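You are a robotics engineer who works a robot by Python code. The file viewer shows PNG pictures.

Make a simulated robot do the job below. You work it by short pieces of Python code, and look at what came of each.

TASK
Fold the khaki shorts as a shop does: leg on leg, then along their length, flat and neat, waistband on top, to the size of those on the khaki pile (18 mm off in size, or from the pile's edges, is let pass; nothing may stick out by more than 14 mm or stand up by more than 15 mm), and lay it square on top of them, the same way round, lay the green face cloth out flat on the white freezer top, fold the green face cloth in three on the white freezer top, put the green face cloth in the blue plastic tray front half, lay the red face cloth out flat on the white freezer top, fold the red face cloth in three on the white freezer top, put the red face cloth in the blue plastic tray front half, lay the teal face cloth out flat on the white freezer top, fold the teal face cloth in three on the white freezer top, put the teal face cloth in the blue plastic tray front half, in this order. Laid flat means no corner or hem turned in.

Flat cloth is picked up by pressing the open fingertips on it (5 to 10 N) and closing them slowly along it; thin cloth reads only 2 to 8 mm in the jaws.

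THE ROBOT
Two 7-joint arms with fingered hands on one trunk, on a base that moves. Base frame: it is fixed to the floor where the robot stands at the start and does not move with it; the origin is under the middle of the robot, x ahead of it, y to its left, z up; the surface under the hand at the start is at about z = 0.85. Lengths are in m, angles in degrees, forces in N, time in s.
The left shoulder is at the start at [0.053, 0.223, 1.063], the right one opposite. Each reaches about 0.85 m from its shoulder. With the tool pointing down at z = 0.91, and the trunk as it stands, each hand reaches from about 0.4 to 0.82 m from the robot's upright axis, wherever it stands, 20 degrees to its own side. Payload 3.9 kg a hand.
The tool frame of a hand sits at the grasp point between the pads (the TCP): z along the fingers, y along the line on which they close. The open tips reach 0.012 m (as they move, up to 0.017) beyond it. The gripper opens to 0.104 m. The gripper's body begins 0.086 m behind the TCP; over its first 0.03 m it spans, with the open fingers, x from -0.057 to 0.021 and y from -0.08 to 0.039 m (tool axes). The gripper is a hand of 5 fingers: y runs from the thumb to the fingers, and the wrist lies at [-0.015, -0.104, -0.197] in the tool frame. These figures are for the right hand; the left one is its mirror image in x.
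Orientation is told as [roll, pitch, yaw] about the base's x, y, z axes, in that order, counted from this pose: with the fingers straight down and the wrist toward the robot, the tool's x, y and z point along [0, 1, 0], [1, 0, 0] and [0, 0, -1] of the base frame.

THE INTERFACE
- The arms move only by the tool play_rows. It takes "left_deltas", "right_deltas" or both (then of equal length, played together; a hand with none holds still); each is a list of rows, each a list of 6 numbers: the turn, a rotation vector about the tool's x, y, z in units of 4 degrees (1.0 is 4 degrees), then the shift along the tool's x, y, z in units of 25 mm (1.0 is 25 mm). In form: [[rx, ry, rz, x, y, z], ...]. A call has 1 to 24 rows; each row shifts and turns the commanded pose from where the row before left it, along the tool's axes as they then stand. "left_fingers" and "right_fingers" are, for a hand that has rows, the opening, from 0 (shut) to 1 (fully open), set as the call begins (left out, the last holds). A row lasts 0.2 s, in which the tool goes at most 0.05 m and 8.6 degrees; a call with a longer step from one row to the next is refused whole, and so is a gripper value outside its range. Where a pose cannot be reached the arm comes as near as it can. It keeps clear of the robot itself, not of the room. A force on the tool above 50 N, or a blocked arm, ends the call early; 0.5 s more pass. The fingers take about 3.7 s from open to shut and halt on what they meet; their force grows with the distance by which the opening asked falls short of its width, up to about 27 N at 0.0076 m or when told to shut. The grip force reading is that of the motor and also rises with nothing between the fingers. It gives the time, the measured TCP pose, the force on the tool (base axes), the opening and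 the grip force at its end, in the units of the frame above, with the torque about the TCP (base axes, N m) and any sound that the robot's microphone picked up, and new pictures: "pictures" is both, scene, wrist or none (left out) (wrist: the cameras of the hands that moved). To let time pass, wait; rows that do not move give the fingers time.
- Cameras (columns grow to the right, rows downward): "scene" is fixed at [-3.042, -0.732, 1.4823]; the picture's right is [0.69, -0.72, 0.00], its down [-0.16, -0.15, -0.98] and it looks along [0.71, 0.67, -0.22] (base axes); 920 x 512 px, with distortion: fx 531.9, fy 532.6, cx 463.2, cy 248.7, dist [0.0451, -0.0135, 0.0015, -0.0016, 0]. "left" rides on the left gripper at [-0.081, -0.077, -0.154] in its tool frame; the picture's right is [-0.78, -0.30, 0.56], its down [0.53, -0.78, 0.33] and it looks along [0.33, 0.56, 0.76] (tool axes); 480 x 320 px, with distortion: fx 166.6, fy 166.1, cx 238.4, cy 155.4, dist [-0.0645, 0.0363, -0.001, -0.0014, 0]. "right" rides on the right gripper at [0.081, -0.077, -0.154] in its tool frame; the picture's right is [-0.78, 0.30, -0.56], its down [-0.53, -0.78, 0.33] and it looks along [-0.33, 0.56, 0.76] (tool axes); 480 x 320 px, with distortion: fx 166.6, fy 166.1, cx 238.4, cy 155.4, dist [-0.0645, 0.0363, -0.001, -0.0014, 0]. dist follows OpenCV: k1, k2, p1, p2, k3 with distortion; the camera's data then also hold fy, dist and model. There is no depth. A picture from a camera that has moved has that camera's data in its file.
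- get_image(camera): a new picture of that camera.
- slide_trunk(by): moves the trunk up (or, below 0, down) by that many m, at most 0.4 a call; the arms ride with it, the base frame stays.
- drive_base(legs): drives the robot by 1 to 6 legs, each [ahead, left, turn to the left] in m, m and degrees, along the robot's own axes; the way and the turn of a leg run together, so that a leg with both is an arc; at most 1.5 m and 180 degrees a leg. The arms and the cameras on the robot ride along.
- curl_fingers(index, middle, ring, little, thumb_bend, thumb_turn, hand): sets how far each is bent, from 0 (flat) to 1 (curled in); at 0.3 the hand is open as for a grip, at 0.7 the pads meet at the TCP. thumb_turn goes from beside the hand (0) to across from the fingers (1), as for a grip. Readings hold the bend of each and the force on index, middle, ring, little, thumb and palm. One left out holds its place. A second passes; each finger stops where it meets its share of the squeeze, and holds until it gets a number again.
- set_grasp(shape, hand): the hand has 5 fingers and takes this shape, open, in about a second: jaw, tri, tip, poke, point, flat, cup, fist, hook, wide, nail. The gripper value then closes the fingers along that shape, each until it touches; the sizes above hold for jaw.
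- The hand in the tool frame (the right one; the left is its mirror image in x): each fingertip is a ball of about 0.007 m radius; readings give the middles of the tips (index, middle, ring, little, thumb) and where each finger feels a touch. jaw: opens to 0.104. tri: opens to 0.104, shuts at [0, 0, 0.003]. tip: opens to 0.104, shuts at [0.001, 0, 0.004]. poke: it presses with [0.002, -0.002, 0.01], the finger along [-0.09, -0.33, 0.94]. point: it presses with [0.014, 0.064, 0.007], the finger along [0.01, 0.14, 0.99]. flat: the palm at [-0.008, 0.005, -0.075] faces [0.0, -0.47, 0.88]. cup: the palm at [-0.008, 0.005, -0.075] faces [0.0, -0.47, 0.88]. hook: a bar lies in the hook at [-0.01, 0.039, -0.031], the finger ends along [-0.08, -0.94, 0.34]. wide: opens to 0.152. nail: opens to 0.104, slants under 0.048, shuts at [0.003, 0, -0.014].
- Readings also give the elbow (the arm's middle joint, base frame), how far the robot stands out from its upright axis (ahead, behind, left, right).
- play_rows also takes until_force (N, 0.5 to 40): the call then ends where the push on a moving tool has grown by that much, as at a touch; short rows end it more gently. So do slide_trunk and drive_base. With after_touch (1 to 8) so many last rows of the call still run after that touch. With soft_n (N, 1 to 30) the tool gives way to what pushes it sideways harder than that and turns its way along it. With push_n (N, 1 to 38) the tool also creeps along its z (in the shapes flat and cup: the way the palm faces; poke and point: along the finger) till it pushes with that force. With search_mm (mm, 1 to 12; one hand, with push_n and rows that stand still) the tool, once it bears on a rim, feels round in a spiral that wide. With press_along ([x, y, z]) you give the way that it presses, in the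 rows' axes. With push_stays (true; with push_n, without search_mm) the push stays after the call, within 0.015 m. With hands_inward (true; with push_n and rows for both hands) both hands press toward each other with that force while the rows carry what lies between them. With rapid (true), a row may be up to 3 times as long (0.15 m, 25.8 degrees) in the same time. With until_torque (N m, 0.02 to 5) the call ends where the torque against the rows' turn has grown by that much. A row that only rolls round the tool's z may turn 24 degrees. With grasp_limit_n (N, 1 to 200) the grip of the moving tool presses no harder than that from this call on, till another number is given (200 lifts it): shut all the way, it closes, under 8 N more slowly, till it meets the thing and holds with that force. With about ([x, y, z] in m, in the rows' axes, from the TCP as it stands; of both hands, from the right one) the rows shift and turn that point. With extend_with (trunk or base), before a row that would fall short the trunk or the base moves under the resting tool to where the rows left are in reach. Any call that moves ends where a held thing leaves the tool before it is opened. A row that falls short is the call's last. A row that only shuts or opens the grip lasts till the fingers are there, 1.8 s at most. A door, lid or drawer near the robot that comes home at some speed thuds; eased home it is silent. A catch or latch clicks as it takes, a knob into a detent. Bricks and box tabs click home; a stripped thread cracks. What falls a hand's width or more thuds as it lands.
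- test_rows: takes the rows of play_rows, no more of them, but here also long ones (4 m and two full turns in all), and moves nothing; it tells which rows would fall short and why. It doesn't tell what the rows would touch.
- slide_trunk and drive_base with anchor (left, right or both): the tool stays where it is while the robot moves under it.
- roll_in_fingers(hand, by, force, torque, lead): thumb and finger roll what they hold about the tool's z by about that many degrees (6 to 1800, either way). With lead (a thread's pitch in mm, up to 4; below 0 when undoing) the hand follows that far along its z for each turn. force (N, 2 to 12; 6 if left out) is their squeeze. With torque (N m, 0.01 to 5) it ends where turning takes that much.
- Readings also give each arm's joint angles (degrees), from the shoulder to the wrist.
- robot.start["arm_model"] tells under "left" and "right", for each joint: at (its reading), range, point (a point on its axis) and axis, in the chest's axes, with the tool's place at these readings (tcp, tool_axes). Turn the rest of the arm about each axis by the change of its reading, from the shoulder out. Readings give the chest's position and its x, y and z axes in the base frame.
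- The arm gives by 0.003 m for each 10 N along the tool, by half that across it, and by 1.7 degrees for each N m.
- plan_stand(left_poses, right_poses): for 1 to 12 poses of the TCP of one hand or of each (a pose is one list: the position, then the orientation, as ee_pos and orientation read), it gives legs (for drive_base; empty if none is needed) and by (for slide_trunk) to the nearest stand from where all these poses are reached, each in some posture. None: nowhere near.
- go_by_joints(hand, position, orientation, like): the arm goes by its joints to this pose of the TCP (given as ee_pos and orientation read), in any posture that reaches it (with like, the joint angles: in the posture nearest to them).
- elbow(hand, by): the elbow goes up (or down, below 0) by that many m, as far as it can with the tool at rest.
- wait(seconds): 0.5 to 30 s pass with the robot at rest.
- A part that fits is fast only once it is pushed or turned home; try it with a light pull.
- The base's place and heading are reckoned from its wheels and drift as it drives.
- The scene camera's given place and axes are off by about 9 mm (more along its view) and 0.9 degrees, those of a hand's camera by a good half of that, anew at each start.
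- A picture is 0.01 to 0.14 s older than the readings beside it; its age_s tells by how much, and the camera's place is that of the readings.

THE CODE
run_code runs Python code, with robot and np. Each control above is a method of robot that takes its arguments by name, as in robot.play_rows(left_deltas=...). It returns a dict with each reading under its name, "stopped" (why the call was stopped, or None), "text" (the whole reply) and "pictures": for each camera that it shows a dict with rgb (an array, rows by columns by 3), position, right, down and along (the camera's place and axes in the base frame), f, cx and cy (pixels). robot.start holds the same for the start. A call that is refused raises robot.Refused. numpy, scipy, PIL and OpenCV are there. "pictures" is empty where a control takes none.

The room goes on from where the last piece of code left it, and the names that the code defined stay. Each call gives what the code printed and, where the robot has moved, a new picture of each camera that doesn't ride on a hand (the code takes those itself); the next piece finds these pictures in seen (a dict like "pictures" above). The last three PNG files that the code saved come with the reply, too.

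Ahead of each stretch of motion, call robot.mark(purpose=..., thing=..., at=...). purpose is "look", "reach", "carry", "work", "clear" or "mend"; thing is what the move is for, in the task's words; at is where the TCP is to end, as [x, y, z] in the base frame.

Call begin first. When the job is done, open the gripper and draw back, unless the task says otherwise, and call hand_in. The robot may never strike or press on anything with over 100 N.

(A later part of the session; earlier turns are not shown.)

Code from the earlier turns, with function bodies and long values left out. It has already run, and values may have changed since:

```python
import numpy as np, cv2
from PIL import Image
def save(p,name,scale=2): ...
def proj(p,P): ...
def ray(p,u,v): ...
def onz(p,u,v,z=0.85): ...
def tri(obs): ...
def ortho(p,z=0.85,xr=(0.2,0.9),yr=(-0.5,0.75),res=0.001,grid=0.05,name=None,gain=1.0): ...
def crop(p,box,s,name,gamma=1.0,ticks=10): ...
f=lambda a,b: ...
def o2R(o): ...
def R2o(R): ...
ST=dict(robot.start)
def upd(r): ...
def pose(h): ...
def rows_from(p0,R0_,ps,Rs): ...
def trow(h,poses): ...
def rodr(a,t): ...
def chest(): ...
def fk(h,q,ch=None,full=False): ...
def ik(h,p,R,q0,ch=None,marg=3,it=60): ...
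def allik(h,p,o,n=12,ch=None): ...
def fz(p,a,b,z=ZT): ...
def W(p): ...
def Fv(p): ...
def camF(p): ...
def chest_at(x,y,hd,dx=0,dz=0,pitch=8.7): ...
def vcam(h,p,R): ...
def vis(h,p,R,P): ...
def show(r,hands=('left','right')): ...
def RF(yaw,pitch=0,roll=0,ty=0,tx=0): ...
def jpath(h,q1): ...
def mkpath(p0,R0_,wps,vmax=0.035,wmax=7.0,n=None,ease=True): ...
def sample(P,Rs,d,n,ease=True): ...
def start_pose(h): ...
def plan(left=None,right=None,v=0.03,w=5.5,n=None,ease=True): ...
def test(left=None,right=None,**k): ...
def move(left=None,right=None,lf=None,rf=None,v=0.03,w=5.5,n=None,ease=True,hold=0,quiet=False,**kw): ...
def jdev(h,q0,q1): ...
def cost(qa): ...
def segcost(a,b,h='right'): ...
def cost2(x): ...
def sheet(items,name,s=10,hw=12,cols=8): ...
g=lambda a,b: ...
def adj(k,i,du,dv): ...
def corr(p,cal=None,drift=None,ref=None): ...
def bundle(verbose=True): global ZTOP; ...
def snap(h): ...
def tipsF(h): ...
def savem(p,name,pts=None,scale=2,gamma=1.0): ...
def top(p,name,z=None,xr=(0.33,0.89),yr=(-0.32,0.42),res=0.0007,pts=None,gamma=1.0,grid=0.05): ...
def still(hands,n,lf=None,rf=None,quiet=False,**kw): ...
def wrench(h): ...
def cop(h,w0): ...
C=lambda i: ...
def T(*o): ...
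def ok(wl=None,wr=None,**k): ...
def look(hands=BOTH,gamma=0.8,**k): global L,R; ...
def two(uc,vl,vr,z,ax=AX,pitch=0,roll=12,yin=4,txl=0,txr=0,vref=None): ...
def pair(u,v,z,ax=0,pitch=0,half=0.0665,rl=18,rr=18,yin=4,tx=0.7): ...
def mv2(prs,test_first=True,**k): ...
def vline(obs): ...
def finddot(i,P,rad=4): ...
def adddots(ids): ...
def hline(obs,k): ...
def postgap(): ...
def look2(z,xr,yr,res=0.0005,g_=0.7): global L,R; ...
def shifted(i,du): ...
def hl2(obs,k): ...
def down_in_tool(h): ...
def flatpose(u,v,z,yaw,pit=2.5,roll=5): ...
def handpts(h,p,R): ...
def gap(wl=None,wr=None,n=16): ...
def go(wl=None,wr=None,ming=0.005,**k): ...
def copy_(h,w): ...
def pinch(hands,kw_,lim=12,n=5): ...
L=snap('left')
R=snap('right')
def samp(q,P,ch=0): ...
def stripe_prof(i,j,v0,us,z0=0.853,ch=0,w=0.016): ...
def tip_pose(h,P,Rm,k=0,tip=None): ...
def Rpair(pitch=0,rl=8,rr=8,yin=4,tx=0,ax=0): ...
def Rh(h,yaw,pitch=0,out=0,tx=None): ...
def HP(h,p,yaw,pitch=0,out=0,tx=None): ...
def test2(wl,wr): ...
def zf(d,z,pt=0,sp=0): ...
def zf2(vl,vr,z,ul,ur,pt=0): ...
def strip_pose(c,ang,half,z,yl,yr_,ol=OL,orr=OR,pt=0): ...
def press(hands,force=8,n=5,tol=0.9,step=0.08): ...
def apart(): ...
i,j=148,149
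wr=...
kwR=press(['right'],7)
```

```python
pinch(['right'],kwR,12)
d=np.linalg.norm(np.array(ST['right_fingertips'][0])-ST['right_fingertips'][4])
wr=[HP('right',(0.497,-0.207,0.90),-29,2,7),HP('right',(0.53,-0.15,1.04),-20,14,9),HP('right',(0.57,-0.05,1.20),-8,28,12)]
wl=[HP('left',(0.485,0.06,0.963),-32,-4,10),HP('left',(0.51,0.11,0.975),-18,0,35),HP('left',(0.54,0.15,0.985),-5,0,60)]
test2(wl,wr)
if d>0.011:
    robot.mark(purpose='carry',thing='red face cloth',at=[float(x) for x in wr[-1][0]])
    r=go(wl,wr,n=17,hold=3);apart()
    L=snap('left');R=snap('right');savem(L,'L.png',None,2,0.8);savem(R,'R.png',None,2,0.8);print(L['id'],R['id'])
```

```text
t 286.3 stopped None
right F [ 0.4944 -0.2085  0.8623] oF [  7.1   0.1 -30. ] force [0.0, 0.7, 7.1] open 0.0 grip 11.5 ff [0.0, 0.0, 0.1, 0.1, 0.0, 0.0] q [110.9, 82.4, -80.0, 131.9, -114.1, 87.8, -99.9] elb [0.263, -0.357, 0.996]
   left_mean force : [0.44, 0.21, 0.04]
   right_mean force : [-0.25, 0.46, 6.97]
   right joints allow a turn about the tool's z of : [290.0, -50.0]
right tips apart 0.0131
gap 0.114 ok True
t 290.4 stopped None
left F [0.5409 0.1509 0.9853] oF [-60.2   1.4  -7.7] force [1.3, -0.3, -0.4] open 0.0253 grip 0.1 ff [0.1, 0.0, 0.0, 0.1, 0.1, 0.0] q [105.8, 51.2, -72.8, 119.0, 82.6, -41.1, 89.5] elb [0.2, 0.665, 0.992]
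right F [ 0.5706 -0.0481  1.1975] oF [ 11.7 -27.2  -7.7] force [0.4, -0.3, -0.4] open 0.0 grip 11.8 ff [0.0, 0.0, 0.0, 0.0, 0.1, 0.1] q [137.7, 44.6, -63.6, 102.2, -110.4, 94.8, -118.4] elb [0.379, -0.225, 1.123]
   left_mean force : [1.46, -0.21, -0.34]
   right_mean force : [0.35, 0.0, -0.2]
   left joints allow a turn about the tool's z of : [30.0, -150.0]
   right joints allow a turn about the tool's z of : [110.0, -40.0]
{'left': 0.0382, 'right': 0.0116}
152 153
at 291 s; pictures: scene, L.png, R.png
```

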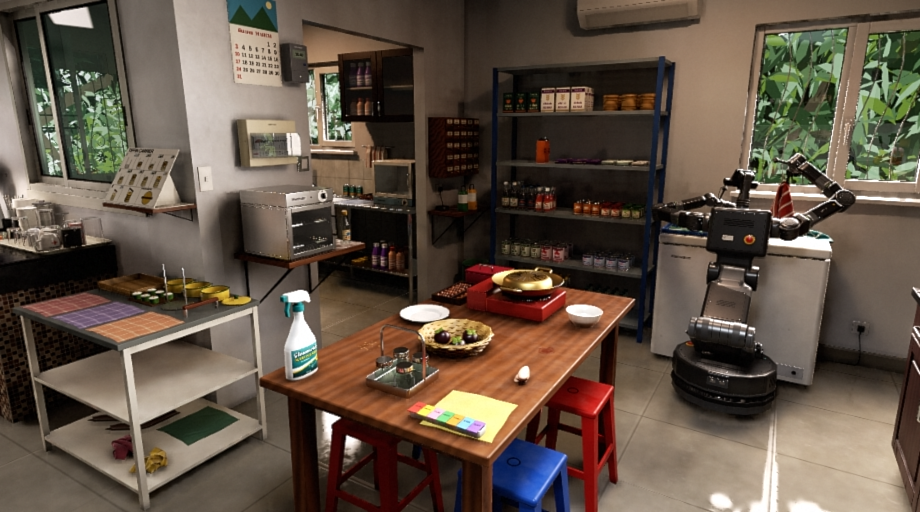

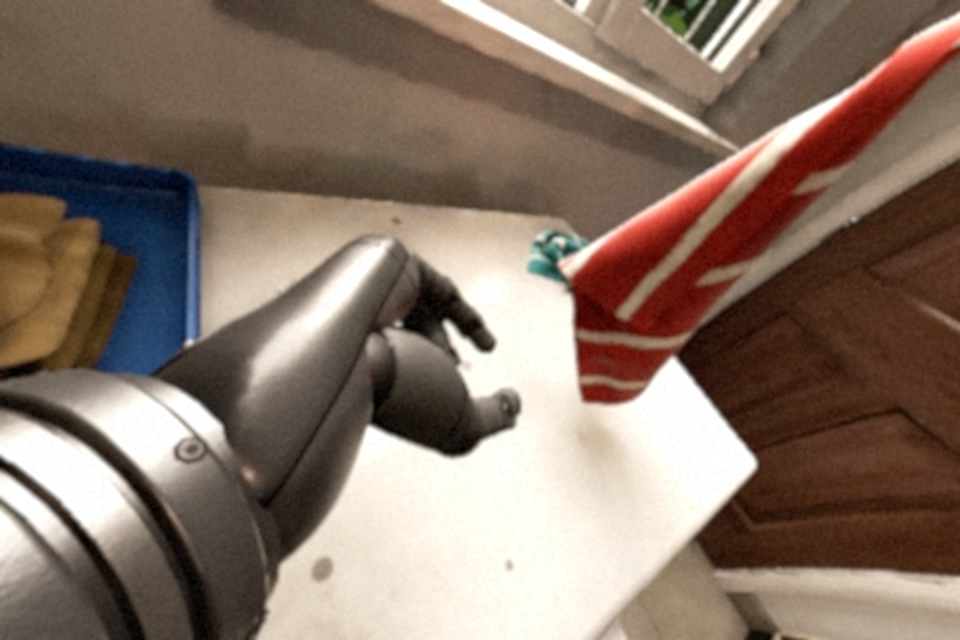

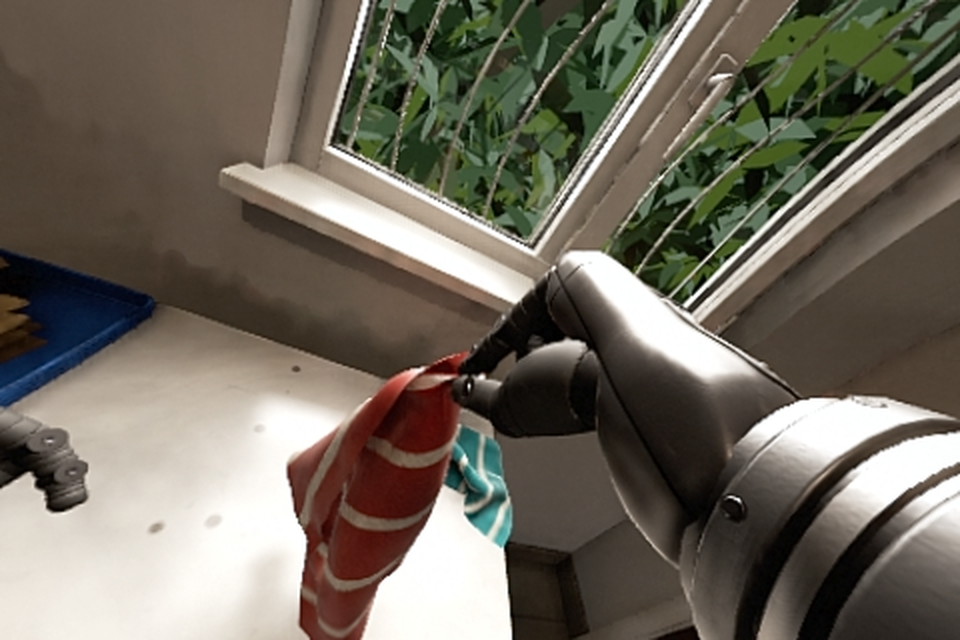

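```python
L=snap('left');R=snap('right');print(L['id'],R['id'])
crop(L,(265,40,440,215),6,'L.png',0.6);crop(R,(130,165,245,320),7,'R.png',0.55)
crop(seen['scene'],(765,165,815,240),12,'S.png',0.6,ticks=5)
```

```text
154 155
at 294 s; pictures: L.png, R.png, S.png
```

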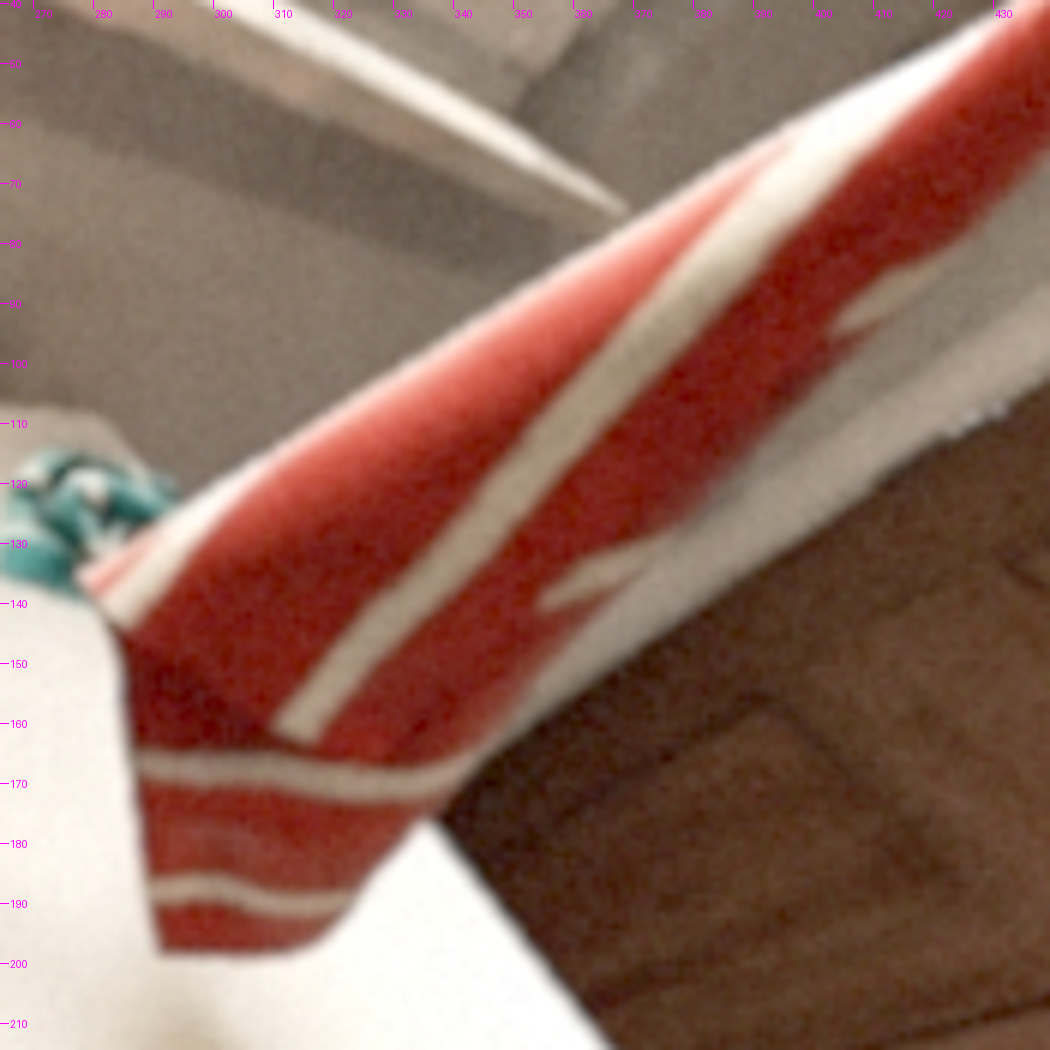

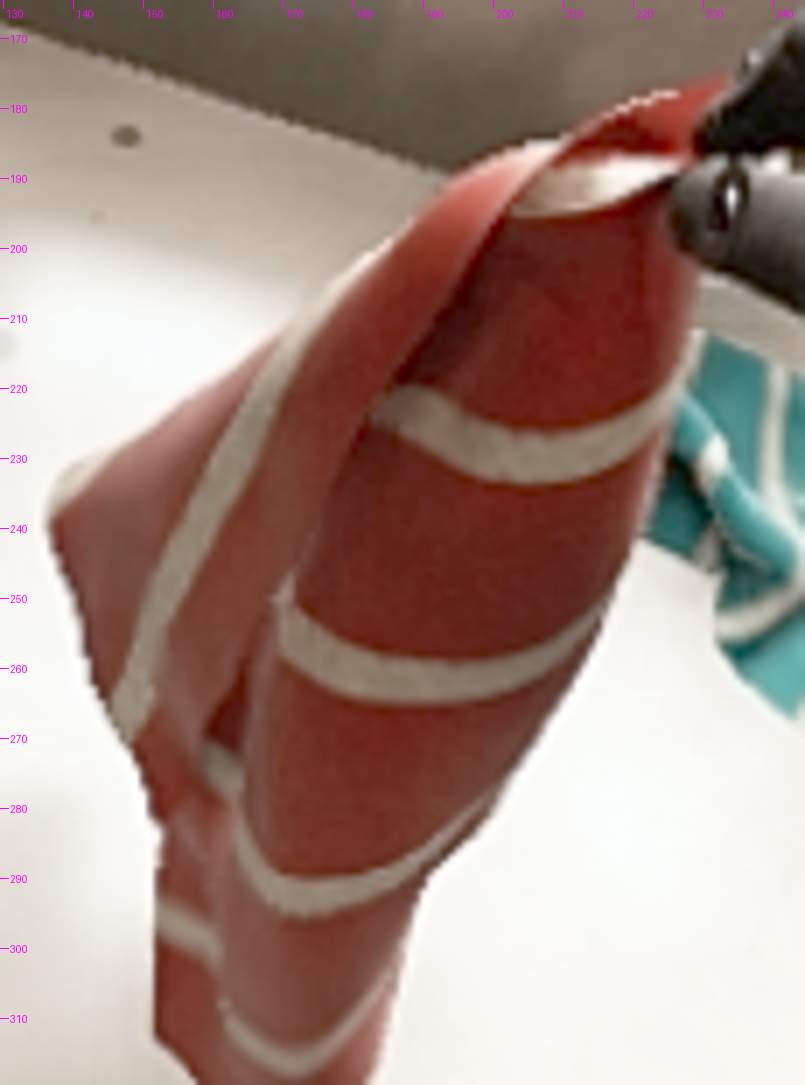

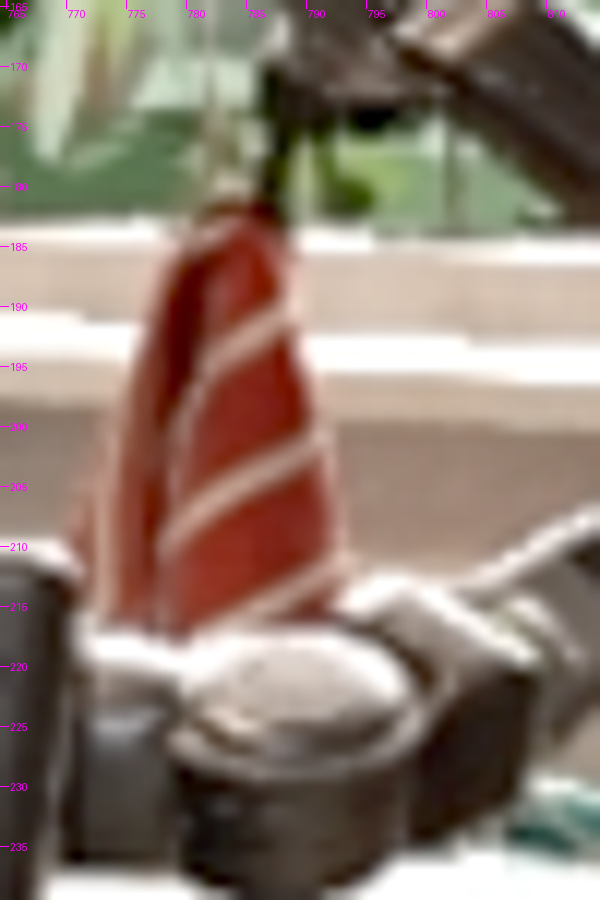

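```python
i,j=154,155
for nm,a,b in(('s2 end',(283,142),(137,238)),('s1 end',(314,162),(147.5,270)),('CR1?',(328,169),(153,283)),('edge@s3',(354,140),(158.5,271)),('edge@s4',(403,95),(169,249)),('bottom',(291,198),(152,311)),('s-low edge',(287,167),(152,295))):
    print(nm,end=' ');T((i,*a),(j,*b))
a=np.asarray(L['rgb']).astype(float)[135:190,290:360,0];a=np.clip((a-35)/(110-35),0,1)
Image.fromarray((a*255).astype(np.uint8)).resize((980,770),Image.BICUBIC).save('L.png')
a=np.asarray(R['rgb']).astype(float)[245:305,135:180,0];a=np.clip((a-np.percentile(a,2))/(np.percentile(a,70)-np.percentile(a,2)),0,1)
Image.fromarray((a*255).astype(np.uint8)).resize((630,840),Image.BICUBIC).save('R.png')
print(C(154)['position'],C(155)['position'])
```

```text
s2 end [0.6005 0.0347 0.9777] [(0.2, 0.4), (0.1, -0.4)]
s1 end [ 0.5525 -0.0024  0.981 ] [(-0.1, -0.3), (-0.1, 0.4)]
CR1? [ 0.5339 -0.0168  0.9861] [(-0.4, -1.1), (-0.5, 1.5)]
edge@s3 [ 0.537  -0.0122  1.0449] [(1.6, 3.4), (1.2, -4.6)]
edge@s4 [ 0.5391 -0.0074  1.1129] [(3.2, 7.1), (1.3, -8.3)]
bottom [ 0.5337 -0.0458  0.8561] [(0.1, 0.2), (0.1, -0.3)]
s-low edge [ 0.5652 -0.0267  0.9069] [(5.1, 9.3), (3.0, -14.8)]
[0.4808 0.2544 1.126 ] [0.4333 0.0166 1.3166]
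at 294 s; pictures: L.png, R.png
```

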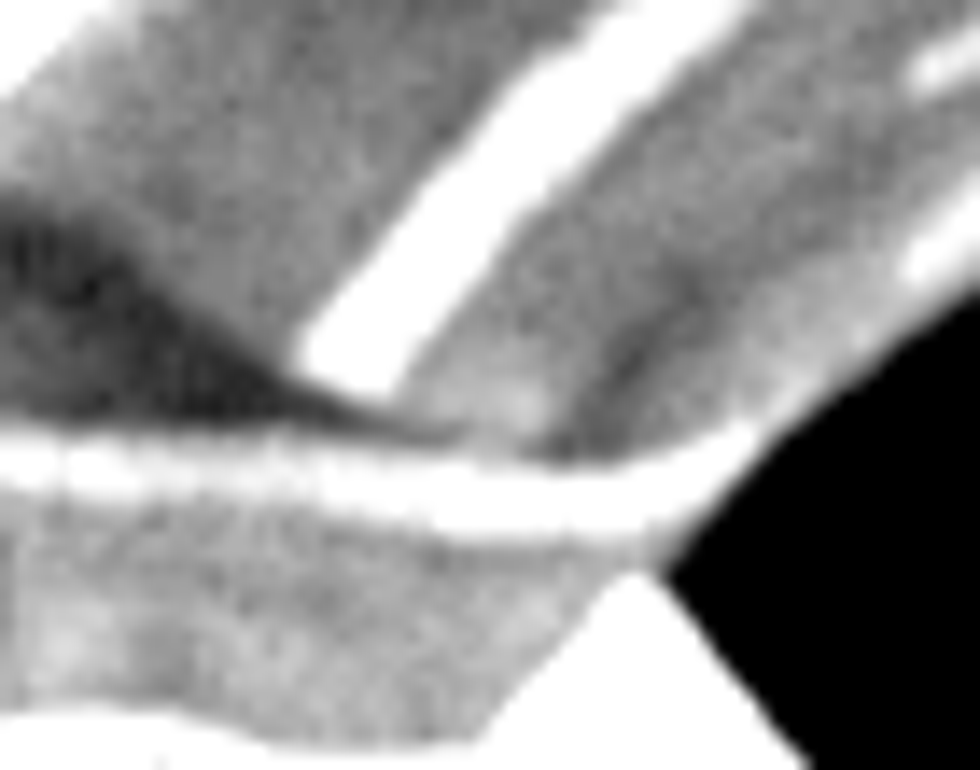

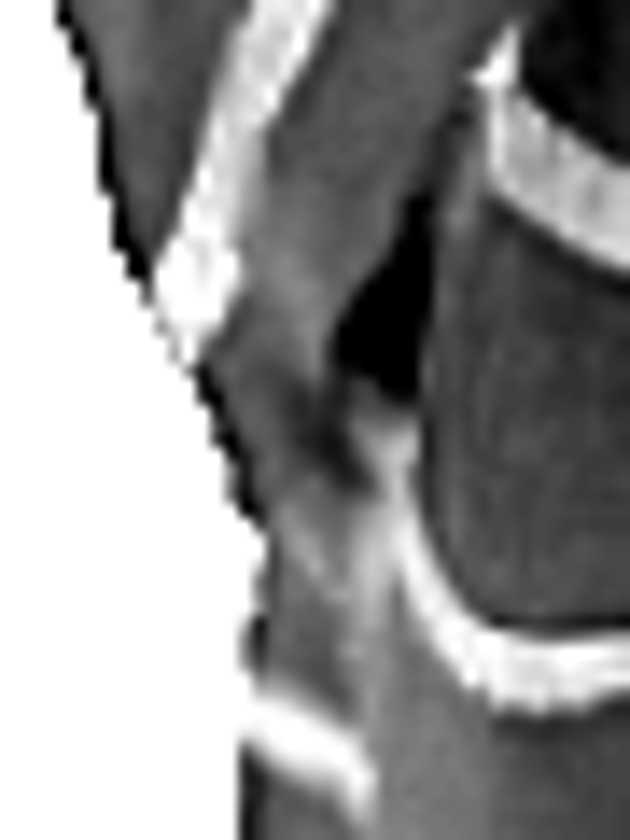

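```python
def ray(q,u,v):
    K=np.array([[q['f'],0,q['cx']],[0,q['fy'],q['cy']],[0,0,1]]);x=cv2.undistortPoints(np.array([[[u,v]]],float),K,np.array(q['dist'],float))[0,0]
    d=x[0]*np.array(q['right'])+x[1]*np.array(q['down'])+np.array(q['along']);return np.array(q['position']),d/np.linalg.norm(d)
def raysph(q,u,v,c,r):
    o,d=ray(q,u,v);b=d@(c-o);D=b*b-((c-o)@(c-o)-r*r)
    return [np.round(o+(b+s*np.sqrt(max(D,0)))*d,4) for s in(-1,1)],D>0
s2=np.array([0.6005,0.0347,0.9777]);c4=np.array([0.5337,-0.0458,0.8561])
T((154,329,168),(155,158.5,288))
print(raysph(C(154),287,167,s2,0.056));print(raysph(C(154),289,189,c4,0.033));print(raysph(C(154),287,167,c4,0.088))
for a,b in(((289,189),(152,295)),((287,167),(158.5,271))):T((154,*a),(155,*b))
for out in(90,110,125):
  for yaw in(-45,-20,0):
    print(out,yaw,end=' ');print(ok([HP('left',(0.55,0.10,1.05),(yaw-5)/2,0,(60+out)/2),HP('left',(0.55,0.02,1.10),yaw,0,out,0)],None))
```

```text
Traceback (most recent call last):
  File "code146", line 8, in <module>
    T((154,329,168),(155,158.5,288))
    ~^^^^^^^^^^^^^^^^^^^^^^^^^^^^^^^
  File "code35", line 4, in T
    X,e=tri([(C(i),u,v) for i,u,v in o]);print(np.round(X,4),[tuple(x.tolist()) for x in e]);return X
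        ~~~^^^^^^^^^^^^^^^^^^^^^^^^^^^^^
  File "code2", line 22, in tri
    d=ray(p,u,v);M=np.eye(3)-np.outer(d,d);A+=M;b+=M@p['position']
                   ~~~~~~~~~^~~~~~~~~~~~~~
ValueError: operands could not be broadcast together with shapes (3,3) (6,6)
at 294 s; pictures: none, as the robot has not moved
```

```python
ray2=ray
def ray(q,u,v): return ray2(q,u,v)[1]
def raysph(q,u,v,c,r):
    o,d=ray2(q,u,v);b=d@(c-o);D=b*b-((c-o)@(c-o)-r*r)
    return [np.round(o+(b+s*np.sqrt(max(D,0)))*d,4) for s in(-1,1)],D>0
T((154,314,162),(155,147.5,270))
T((154,329,168),(155,158.5,288))
print(raysph(C(154),287,167,s2,0.056));print(raysph(C(154),289,189,c4,0.033));print(raysph(C(154),287,167,c4,0.088))
for a,b in(((289,189),(152,295)),((287,167),(158.5,271))):T((154,*a),(155,*b))
for out in(90,110,125):
  for yaw in(-45,-20,0):
    print(out,yaw,end=' ');print(ok([HP('left',(0.55,0.10,1.05),(yaw-5)/2,0,(60+out)/2),HP('left',(0.55,0.02,1.10),yaw,0,out,0)],None))
```

```text
[ 0.5525 -0.0024  0.981 ] [(-0.1, -0.3), (-0.1, 0.4)]
[ 0.5333 -0.0276  0.9822] [(0.3, 0.7), (0.3, -1.1)]
([array([0.553 , 0.0643, 0.9793]), array([0.5744, 0.0081, 0.9359])], np.True_)
([array([ 0.5489, -0.0287,  0.8799]), array([ 0.5579, -0.0664,  0.8472])], np.True_)
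([array([ 0.5816, -0.011 ,  0.9212]), array([ 0.6108, -0.0878,  0.8619])], np.True_)
[ 0.5506 -0.0337  0.8758] [(-0.1, -0.3), (-0.1, 0.4)]
[ 0.5845 -0.0272  0.9078] [(0.6, 1.5), (0.5, -2.0)]
90 -45 True
90 -20 True
90 0 True
110 -45 True
110 -20 True
110 0 True
125 -45 True
125 -20 True
125 0 True
at 294 s; pictures: scene
```

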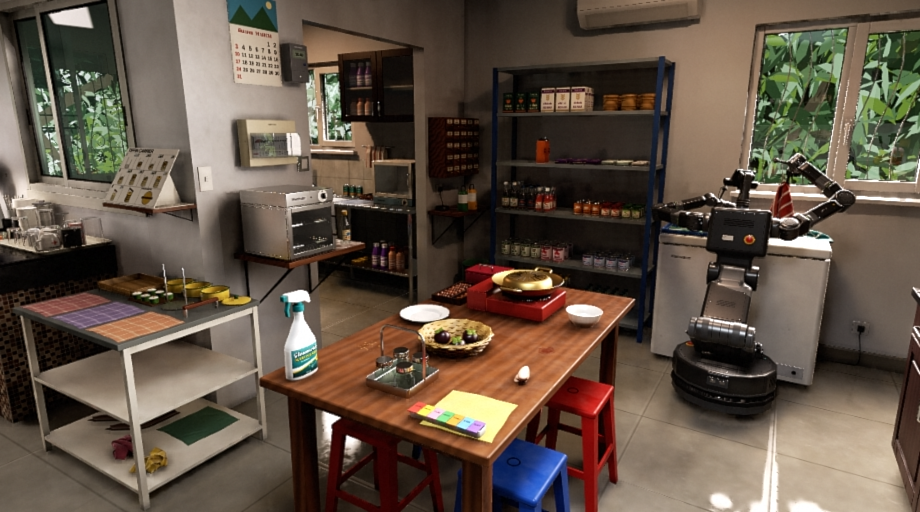

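```python
for yaw,pt,out,P in((-85,25,12,(0.58,-0.10,1.21)),(-85,25,25,(0.58,-0.12,1.21)),(-85,15,30,(0.58,-0.12,1.21)),(-85,10,35,(0.60,-0.12,1.21)),(-75,20,25,(0.58,-0.12,1.21)),(-95,15,30,(0.58,-0.14,1.21))):
    wr=[HP('right',P,yaw,pt,out)]
    wl=[HP('left',(P[0]-0.02,P[1]+0.10,0.995),26,0,85,0)]
    print(yaw,pt,out,end=' ');test2(wl,wr)
```

```text
-85 25 12 gap 0.168 ok True
-85 25 25 gap 0.155 ok True
-85 15 30 gap 0.177 ok True
-85 10 35 gap 0.184 ok True
-75 20 25 gap 0.176 ok True
-95 15 30 gap 0.169 ok True
at 294 s; pictures: scene
```

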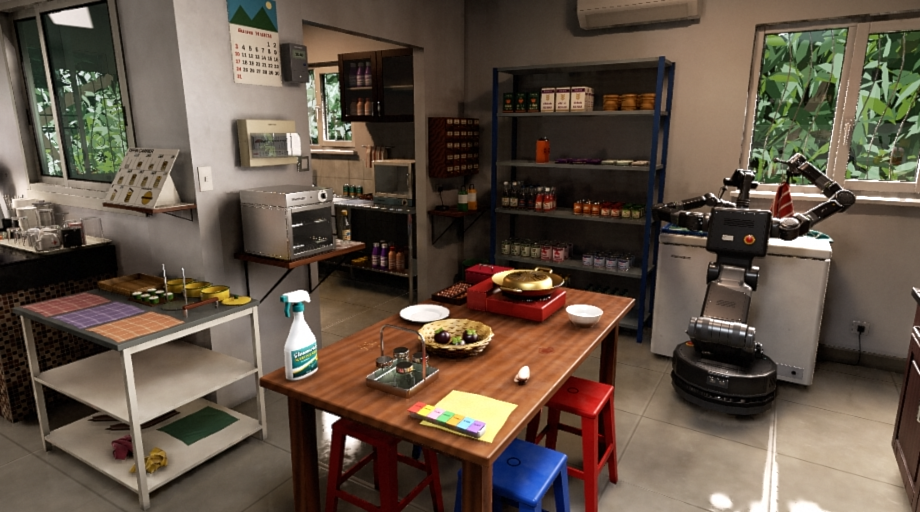

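```python
wr=[HP('right',(0.58,-0.07,1.212),-88,28,12)]
wl=[HP('left',(0.555,0.055,1.003),22,0,80,0)]
robot.mark(purpose='reach',thing='red face cloth',at=[float(x) for x in wl[-1][0]])
r=go(wl,wr,n=15,hold=4);apart()
L=snap('left');R=snap('right');savem(L,'L.png',None,2,0.7);savem(R,'R.png',None,2,0.7);print(L['id'],R['id'])
```

```text
t 298.5 stopped None
left F [0.5548 0.0548 1.0025] oF [-79.9   0.1  21.9] force [1.8, -0.3, -0.1] open 0.0253 grip 0.1 ff [0.0, 0.0, 0.0, 0.1, 0.0, 0.0] q [92.7, 24.7, -69.3, 127.9, 14.8, -74.5, 151.5] elb [0.304, 0.561, 0.925]
right F [ 0.5793 -0.0702  1.2108] oF [ 12.3 -27.8 -88.1] force [-0.3, -0.1, 0.0] open 0.0 grip 11.7 ff [0.0, 0.0, 0.1, 0.0, 0.1, 0.0] q [169.6, -0.5, -137.8, 62.4, -83.4, 115.4, -74.8] elb [0.281, -0.007, 1.273]
   left_mean force : [1.86, -0.48, -0.15]
   right_mean force : [0.01, -0.19, -0.07]
   left joints allow a turn about the tool's z of : [80.0, -70.0]
   right joints allow a turn about the tool's z of : [0.0, -100.0]
   the left forearm leant on something, up to 20 N : 
{'left': 0.0382, 'right': 0.0104}
156 157
at 299 s; pictures: scene, L.png, R.png
```

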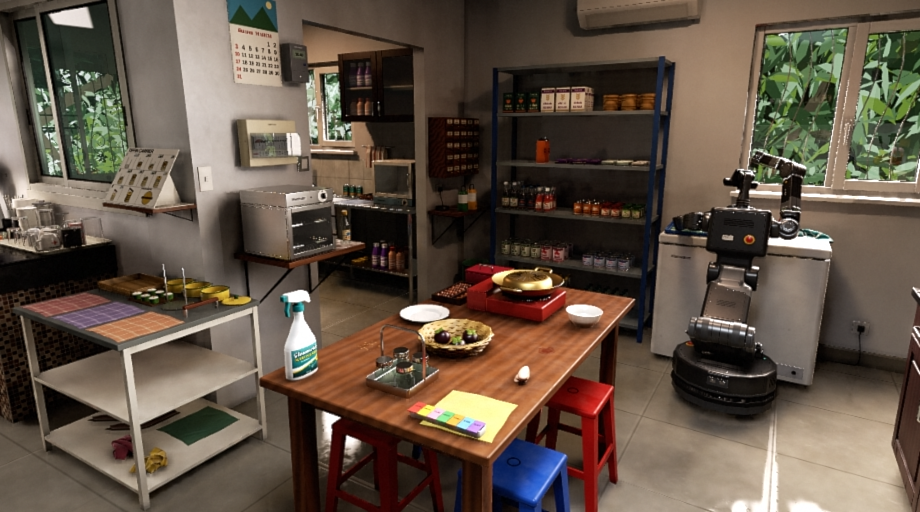

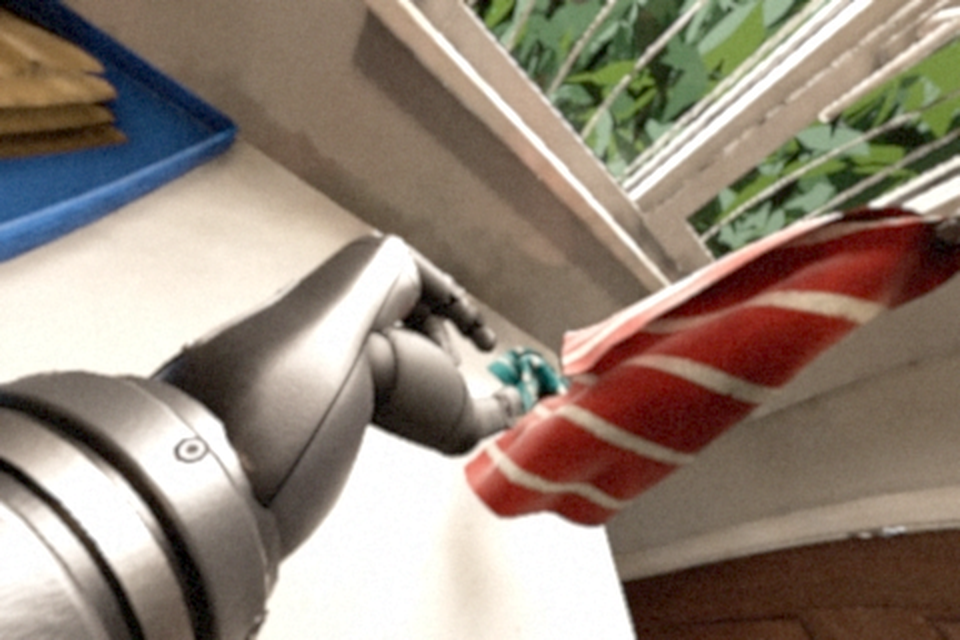

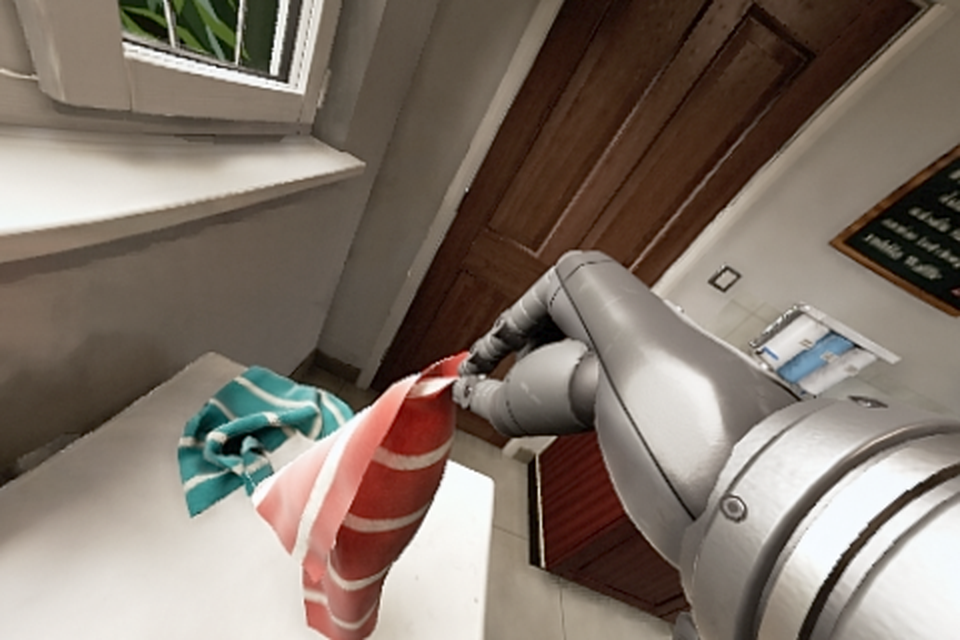

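```python
robot.mark(purpose='mend',thing='left elbow off the tray rim',at=[float(x) for x in pose('left')[0]])
r=robot.elbow(hand='left',by=0.10);show(r,('left',));print(r['text'][-400:])
L=snap('left');R=snap('right');print(L['id'],R['id'])
crop(L,(220,90,480,280),4,'L.png',0.7);crop(R,(110,165,245,320),6,'R.png',0.8)
top(L,'T.png',z=0.875,xr=(0.55,0.92),yr=(0.2,0.6),res=0.0007,grid=0.05);print(ST['right_fingertips'])
```

```text
t 299.7 stopped None
left F [0.5543 0.0538 1.0029] oF [-80.1   0.1  21.8] force [2.2, -0.6, -0.3] open 0.0253 grip 0.0 ff [0.1, 0.0, 0.1, 0.0, 0.1, 0.0] q [112.2, 28.0, -88.9, 127.8, 16.0, -69.2, 171.4] elb [0.297, 0.576, 1.023]
0709], [-0.0009, -0.0061, 0.0034]]
right_joint angles: [169.4, -0.5, -137.9, 62.4, -83.4, 115.3, -74.7]
right_elbow: [0.281, -0.007, 1.2741]
trunk travel left (down, up): [-0.118, 0.273]
robot x, y, heading: [0.0046, 0.1408, 12.7]
stands out: [0.56, 0.44, 0.42, 0.29]
chest position: [0.0497, 0.154, 0.9949]
chest axes: [[0.9424, 0.2084, -0.2617], [-0.216, 0.9764, -0.0002], [0.2555, 0.0567, 0.9651]]
158 159
[[0.0025, 0.0037, 0.004], [-0.0072, -0.002, -0.0591], [-0.0252, -0.0034, -0.0666], [-0.0369, -0.0048, -0.0709], [-0.0009, -0.0061, 0.0034]]
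at 300 s; pictures: scene, L.png, R.png, T.png
```

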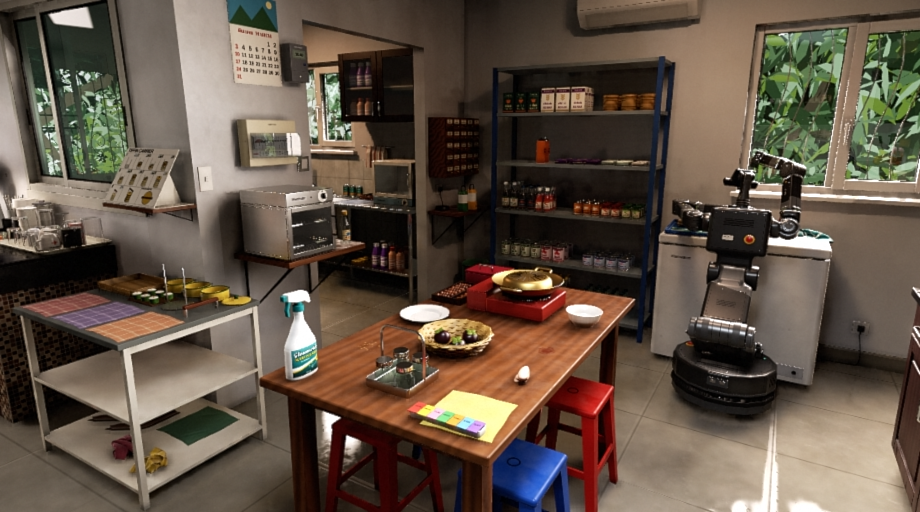

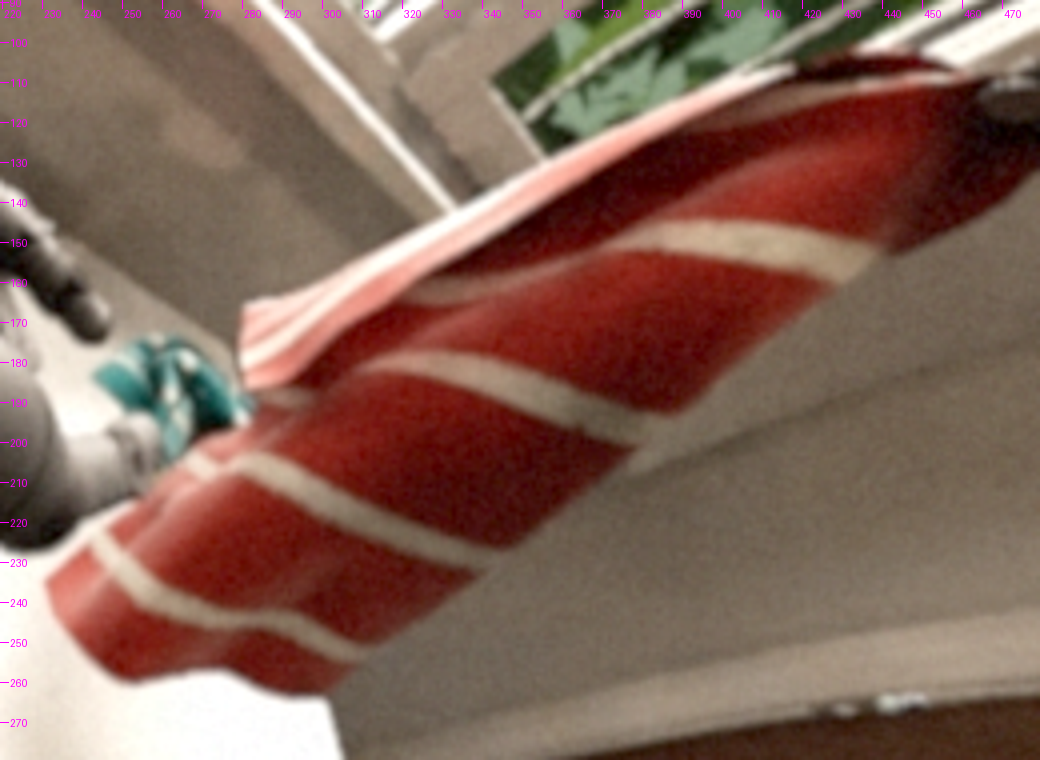

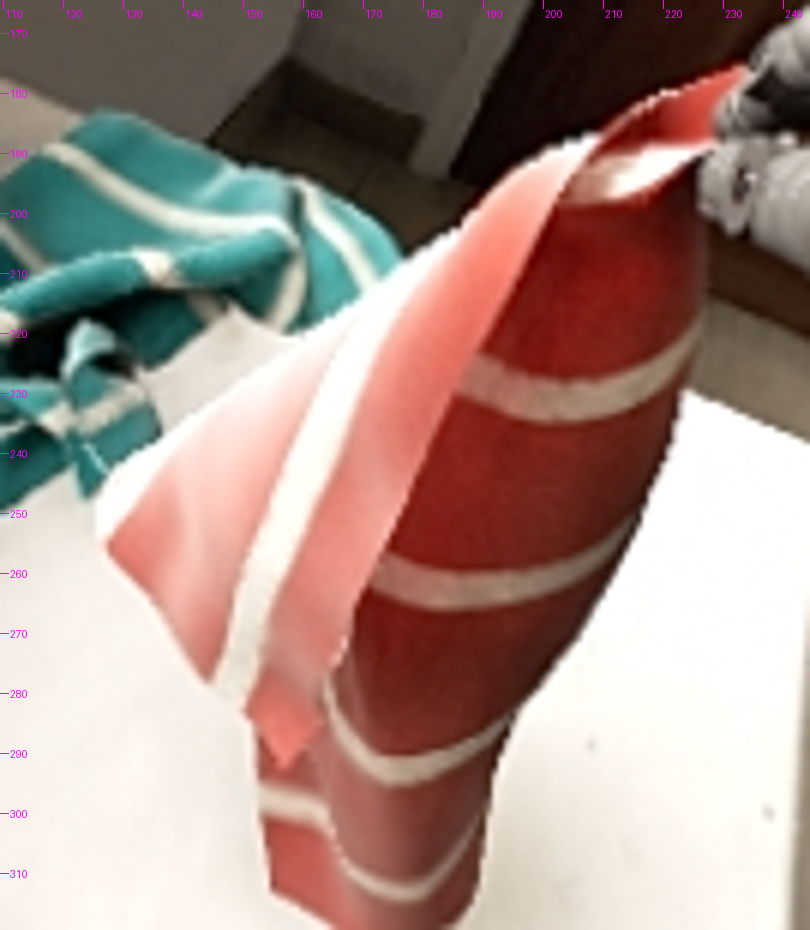

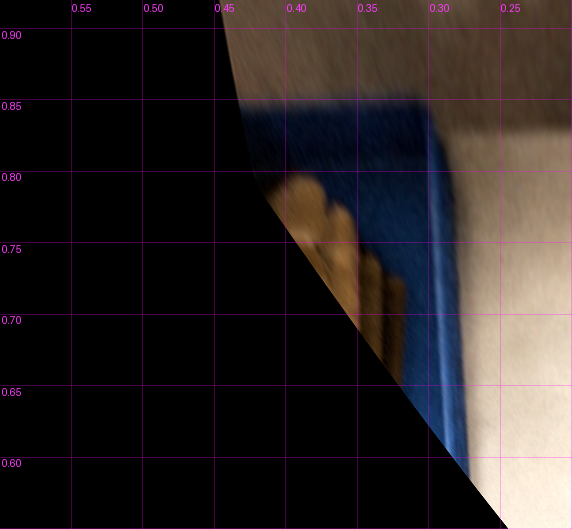

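```python
i,j=158,159
c1=T((i,281,186),(j,157,292.5));s1=T((i,280,180),(j,148,280));s2=T((i,281,166),(j,126.5,254))
T((i,295,184),(j,163,284));
T((i,243,223),(j,153,298));T((i,231,235),(j,155,313))
# body: where stripes 4 and 5 pass the near silhouette
for a,b in(((280,206),(166,287)),((290,208),(170,292)),((300,213),(176,293)),((315,180),(172,259)),((330,180),(178,262))):T((i,*a),(j,*b))
print(np.round(tipsF('left')[[0,4]],4))
```

```text
[ 0.5934 -0.0237  1.0008] [(-0.5, -0.4), (0.7, -0.4)]
[ 0.6146 -0.0347  0.9961] [(-0.1, -0.1), (0.2, -0.1)]
[ 0.6657 -0.0571  0.9938] [(-0.1, -0.1), (0.2, -0.1)]
[ 0.5908 -0.0307  1.0187] [(-1.4, -1.1), (1.8, -1.1)]
[ 0.588  -0.0476  0.8913] [(-0.3, -0.3), (0.4, -0.2)]
[ 0.5699 -0.0356  0.8709] [(-0.6, -0.7), (0.9, -0.7)]
[ 0.5803 -0.0428  0.9779] [(-1.6, -1.4), (1.9, -1.2)]
[ 0.5696 -0.0364  0.9942] [(-4.1, -3.7), (4.8, -2.9)]
[ 0.559  -0.0362  1.0048] [(-6.3, -5.6), (6.9, -3.7)]
[ 0.5966 -0.0553  1.0406] [(-0.8, -0.5), (0.8, -0.4)]
[ 0.5847 -0.0498  1.0582] [(-3.7, -2.5), (3.9, -1.8)]
[[0.5729 0.0568 1.0025]
 [0.5369 0.044  1.0029]]
at 300 s; pictures: none, as the robot has not moved
```

```python
wl=[HP('left',(0.583,-0.004,1.008),21,0,78,0),HP('left',(0.602,-0.029,1.010),21,0,76,0)]
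robot.mark(purpose='reach',thing='red face cloth',at=[float(x) for x in wl[-1][0]])
r=go(wl,None,n=8,hold=1)
print(np.round(tipsF('left')[[0,4]],4))
L=snap('left');R=snap('right');print(L['id'],R['id'])
crop(L,(200,120,320,240),7,'L.png',0.7);crop(R,(110,230,210,320),9,'R.png',0.8)
```

```text
t 301.9 stopped None
left F [ 0.6025 -0.0293  1.0086] oF [-75.7  -0.2  21.1] force [1.6, -0.3, -0.1] open 0.0253 grip 0.1 ff [0.1, 0.1, 0.0, 0.0, 0.1, 0.0] q [101.0, 11.2, -74.7, 107.8, 18.7, -69.5, 150.2] elb [0.345, 0.493, 0.965]
   left joints allow a turn about the tool's z of : [80.0, -90.0]
[[ 0.6211 -0.0265  1.008 ]
 [ 0.5849 -0.0388  1.0083]]
160 161
at 302 s; pictures: scene, L.png, R.png
```

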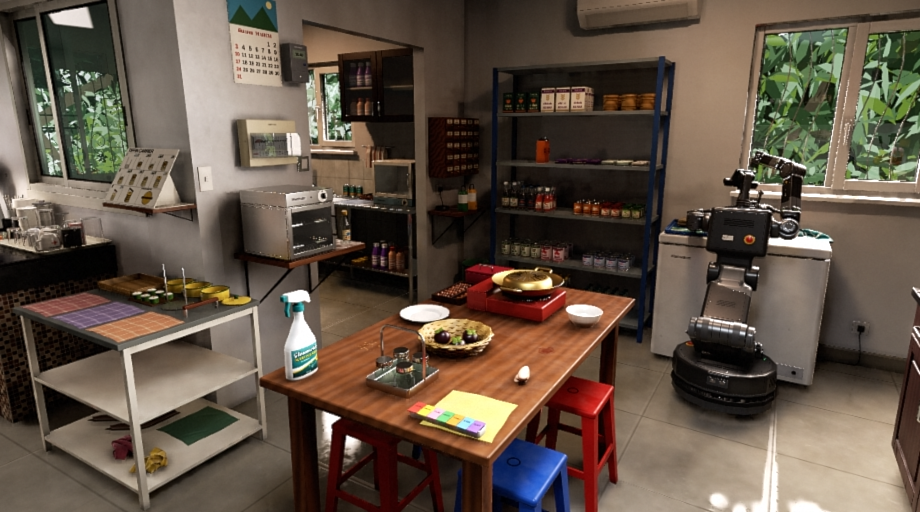

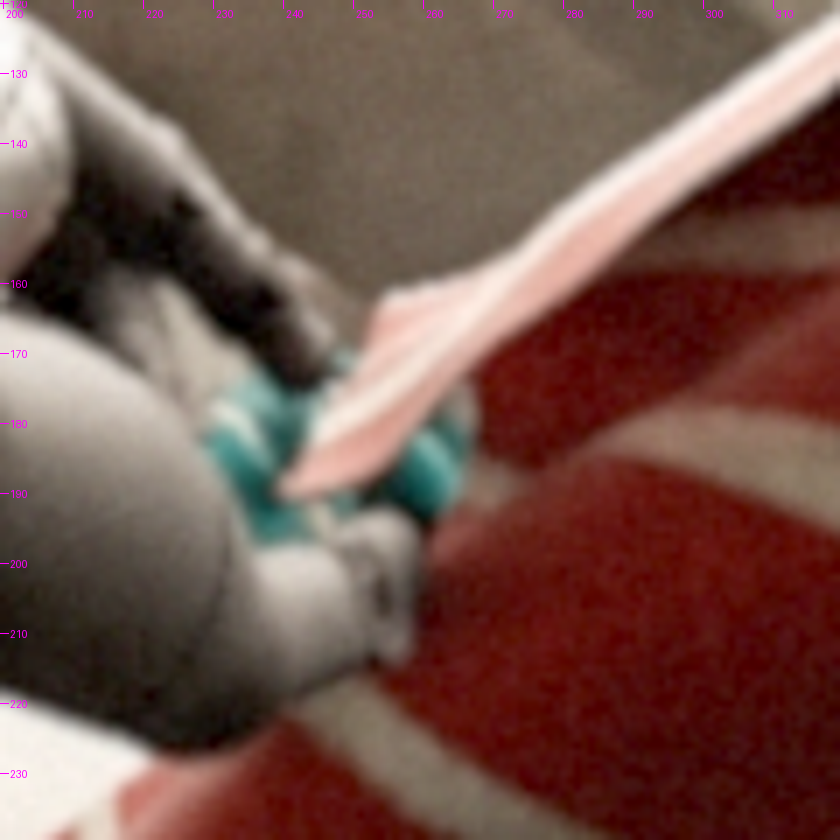

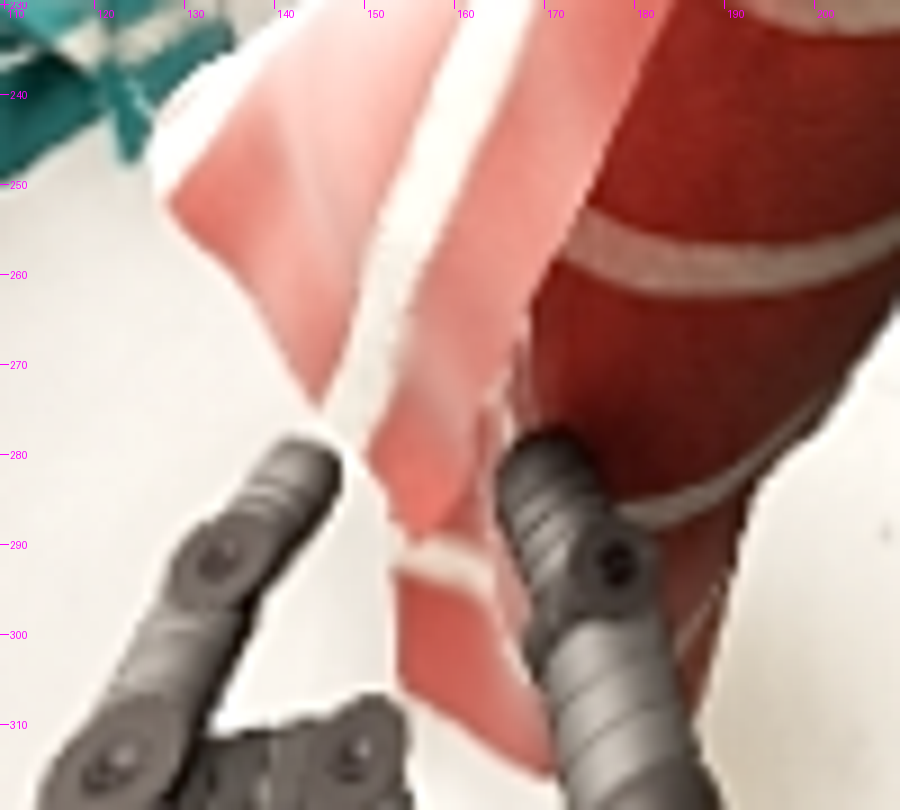

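```python
c1=T((160,238,189),(161,156,289));s1=T((160,246,180),(161,147,278))
r=go([HP('left',(0.604,-0.0325,1.0115),21,0,75,0)],None,n=1,quiet=True)
r=still(['left'],5,lf=0,grasp_limit_n=12);apart()
L=snap('left');R=snap('right');print(L['id'],R['id'])
crop(L,(200,120,320,240),7,'L.png',0.7);crop(R,(110,230,210,320),9,'R.png',0.8)
```

```text
[ 0.5976 -0.0269  1.0001] [(0.1, 0.0), (-0.0, 0.0)]
[ 0.6169 -0.0371  1.0003] [(-1.2, -0.7), (1.1, -1.1)]
t 307.1 stopped None
left F [ 0.6043 -0.0322  1.0117] oF [-75.2  -0.1  21.2] force [2.0, -0.5, 0.0] open 0.0 grip 12.4 ff [0.0, 0.0, 0.0, 0.0, 0.1, 0.1] q [101.6, 10.5, -74.4, 106.8, 19.8, -69.7, 149.5] elb [0.346, 0.49, 0.969]
   left_mean force : [1.99, -0.51, -0.05]
   right_mean force : [-0.06, -0.1, -0.12]
   left joints allow a turn about the tool's z of : [80.0, -90.0]
{'left': 0.0126, 'right': 0.0104}
162 163
at 307 s; pictures: scene, L.png, R.png
```

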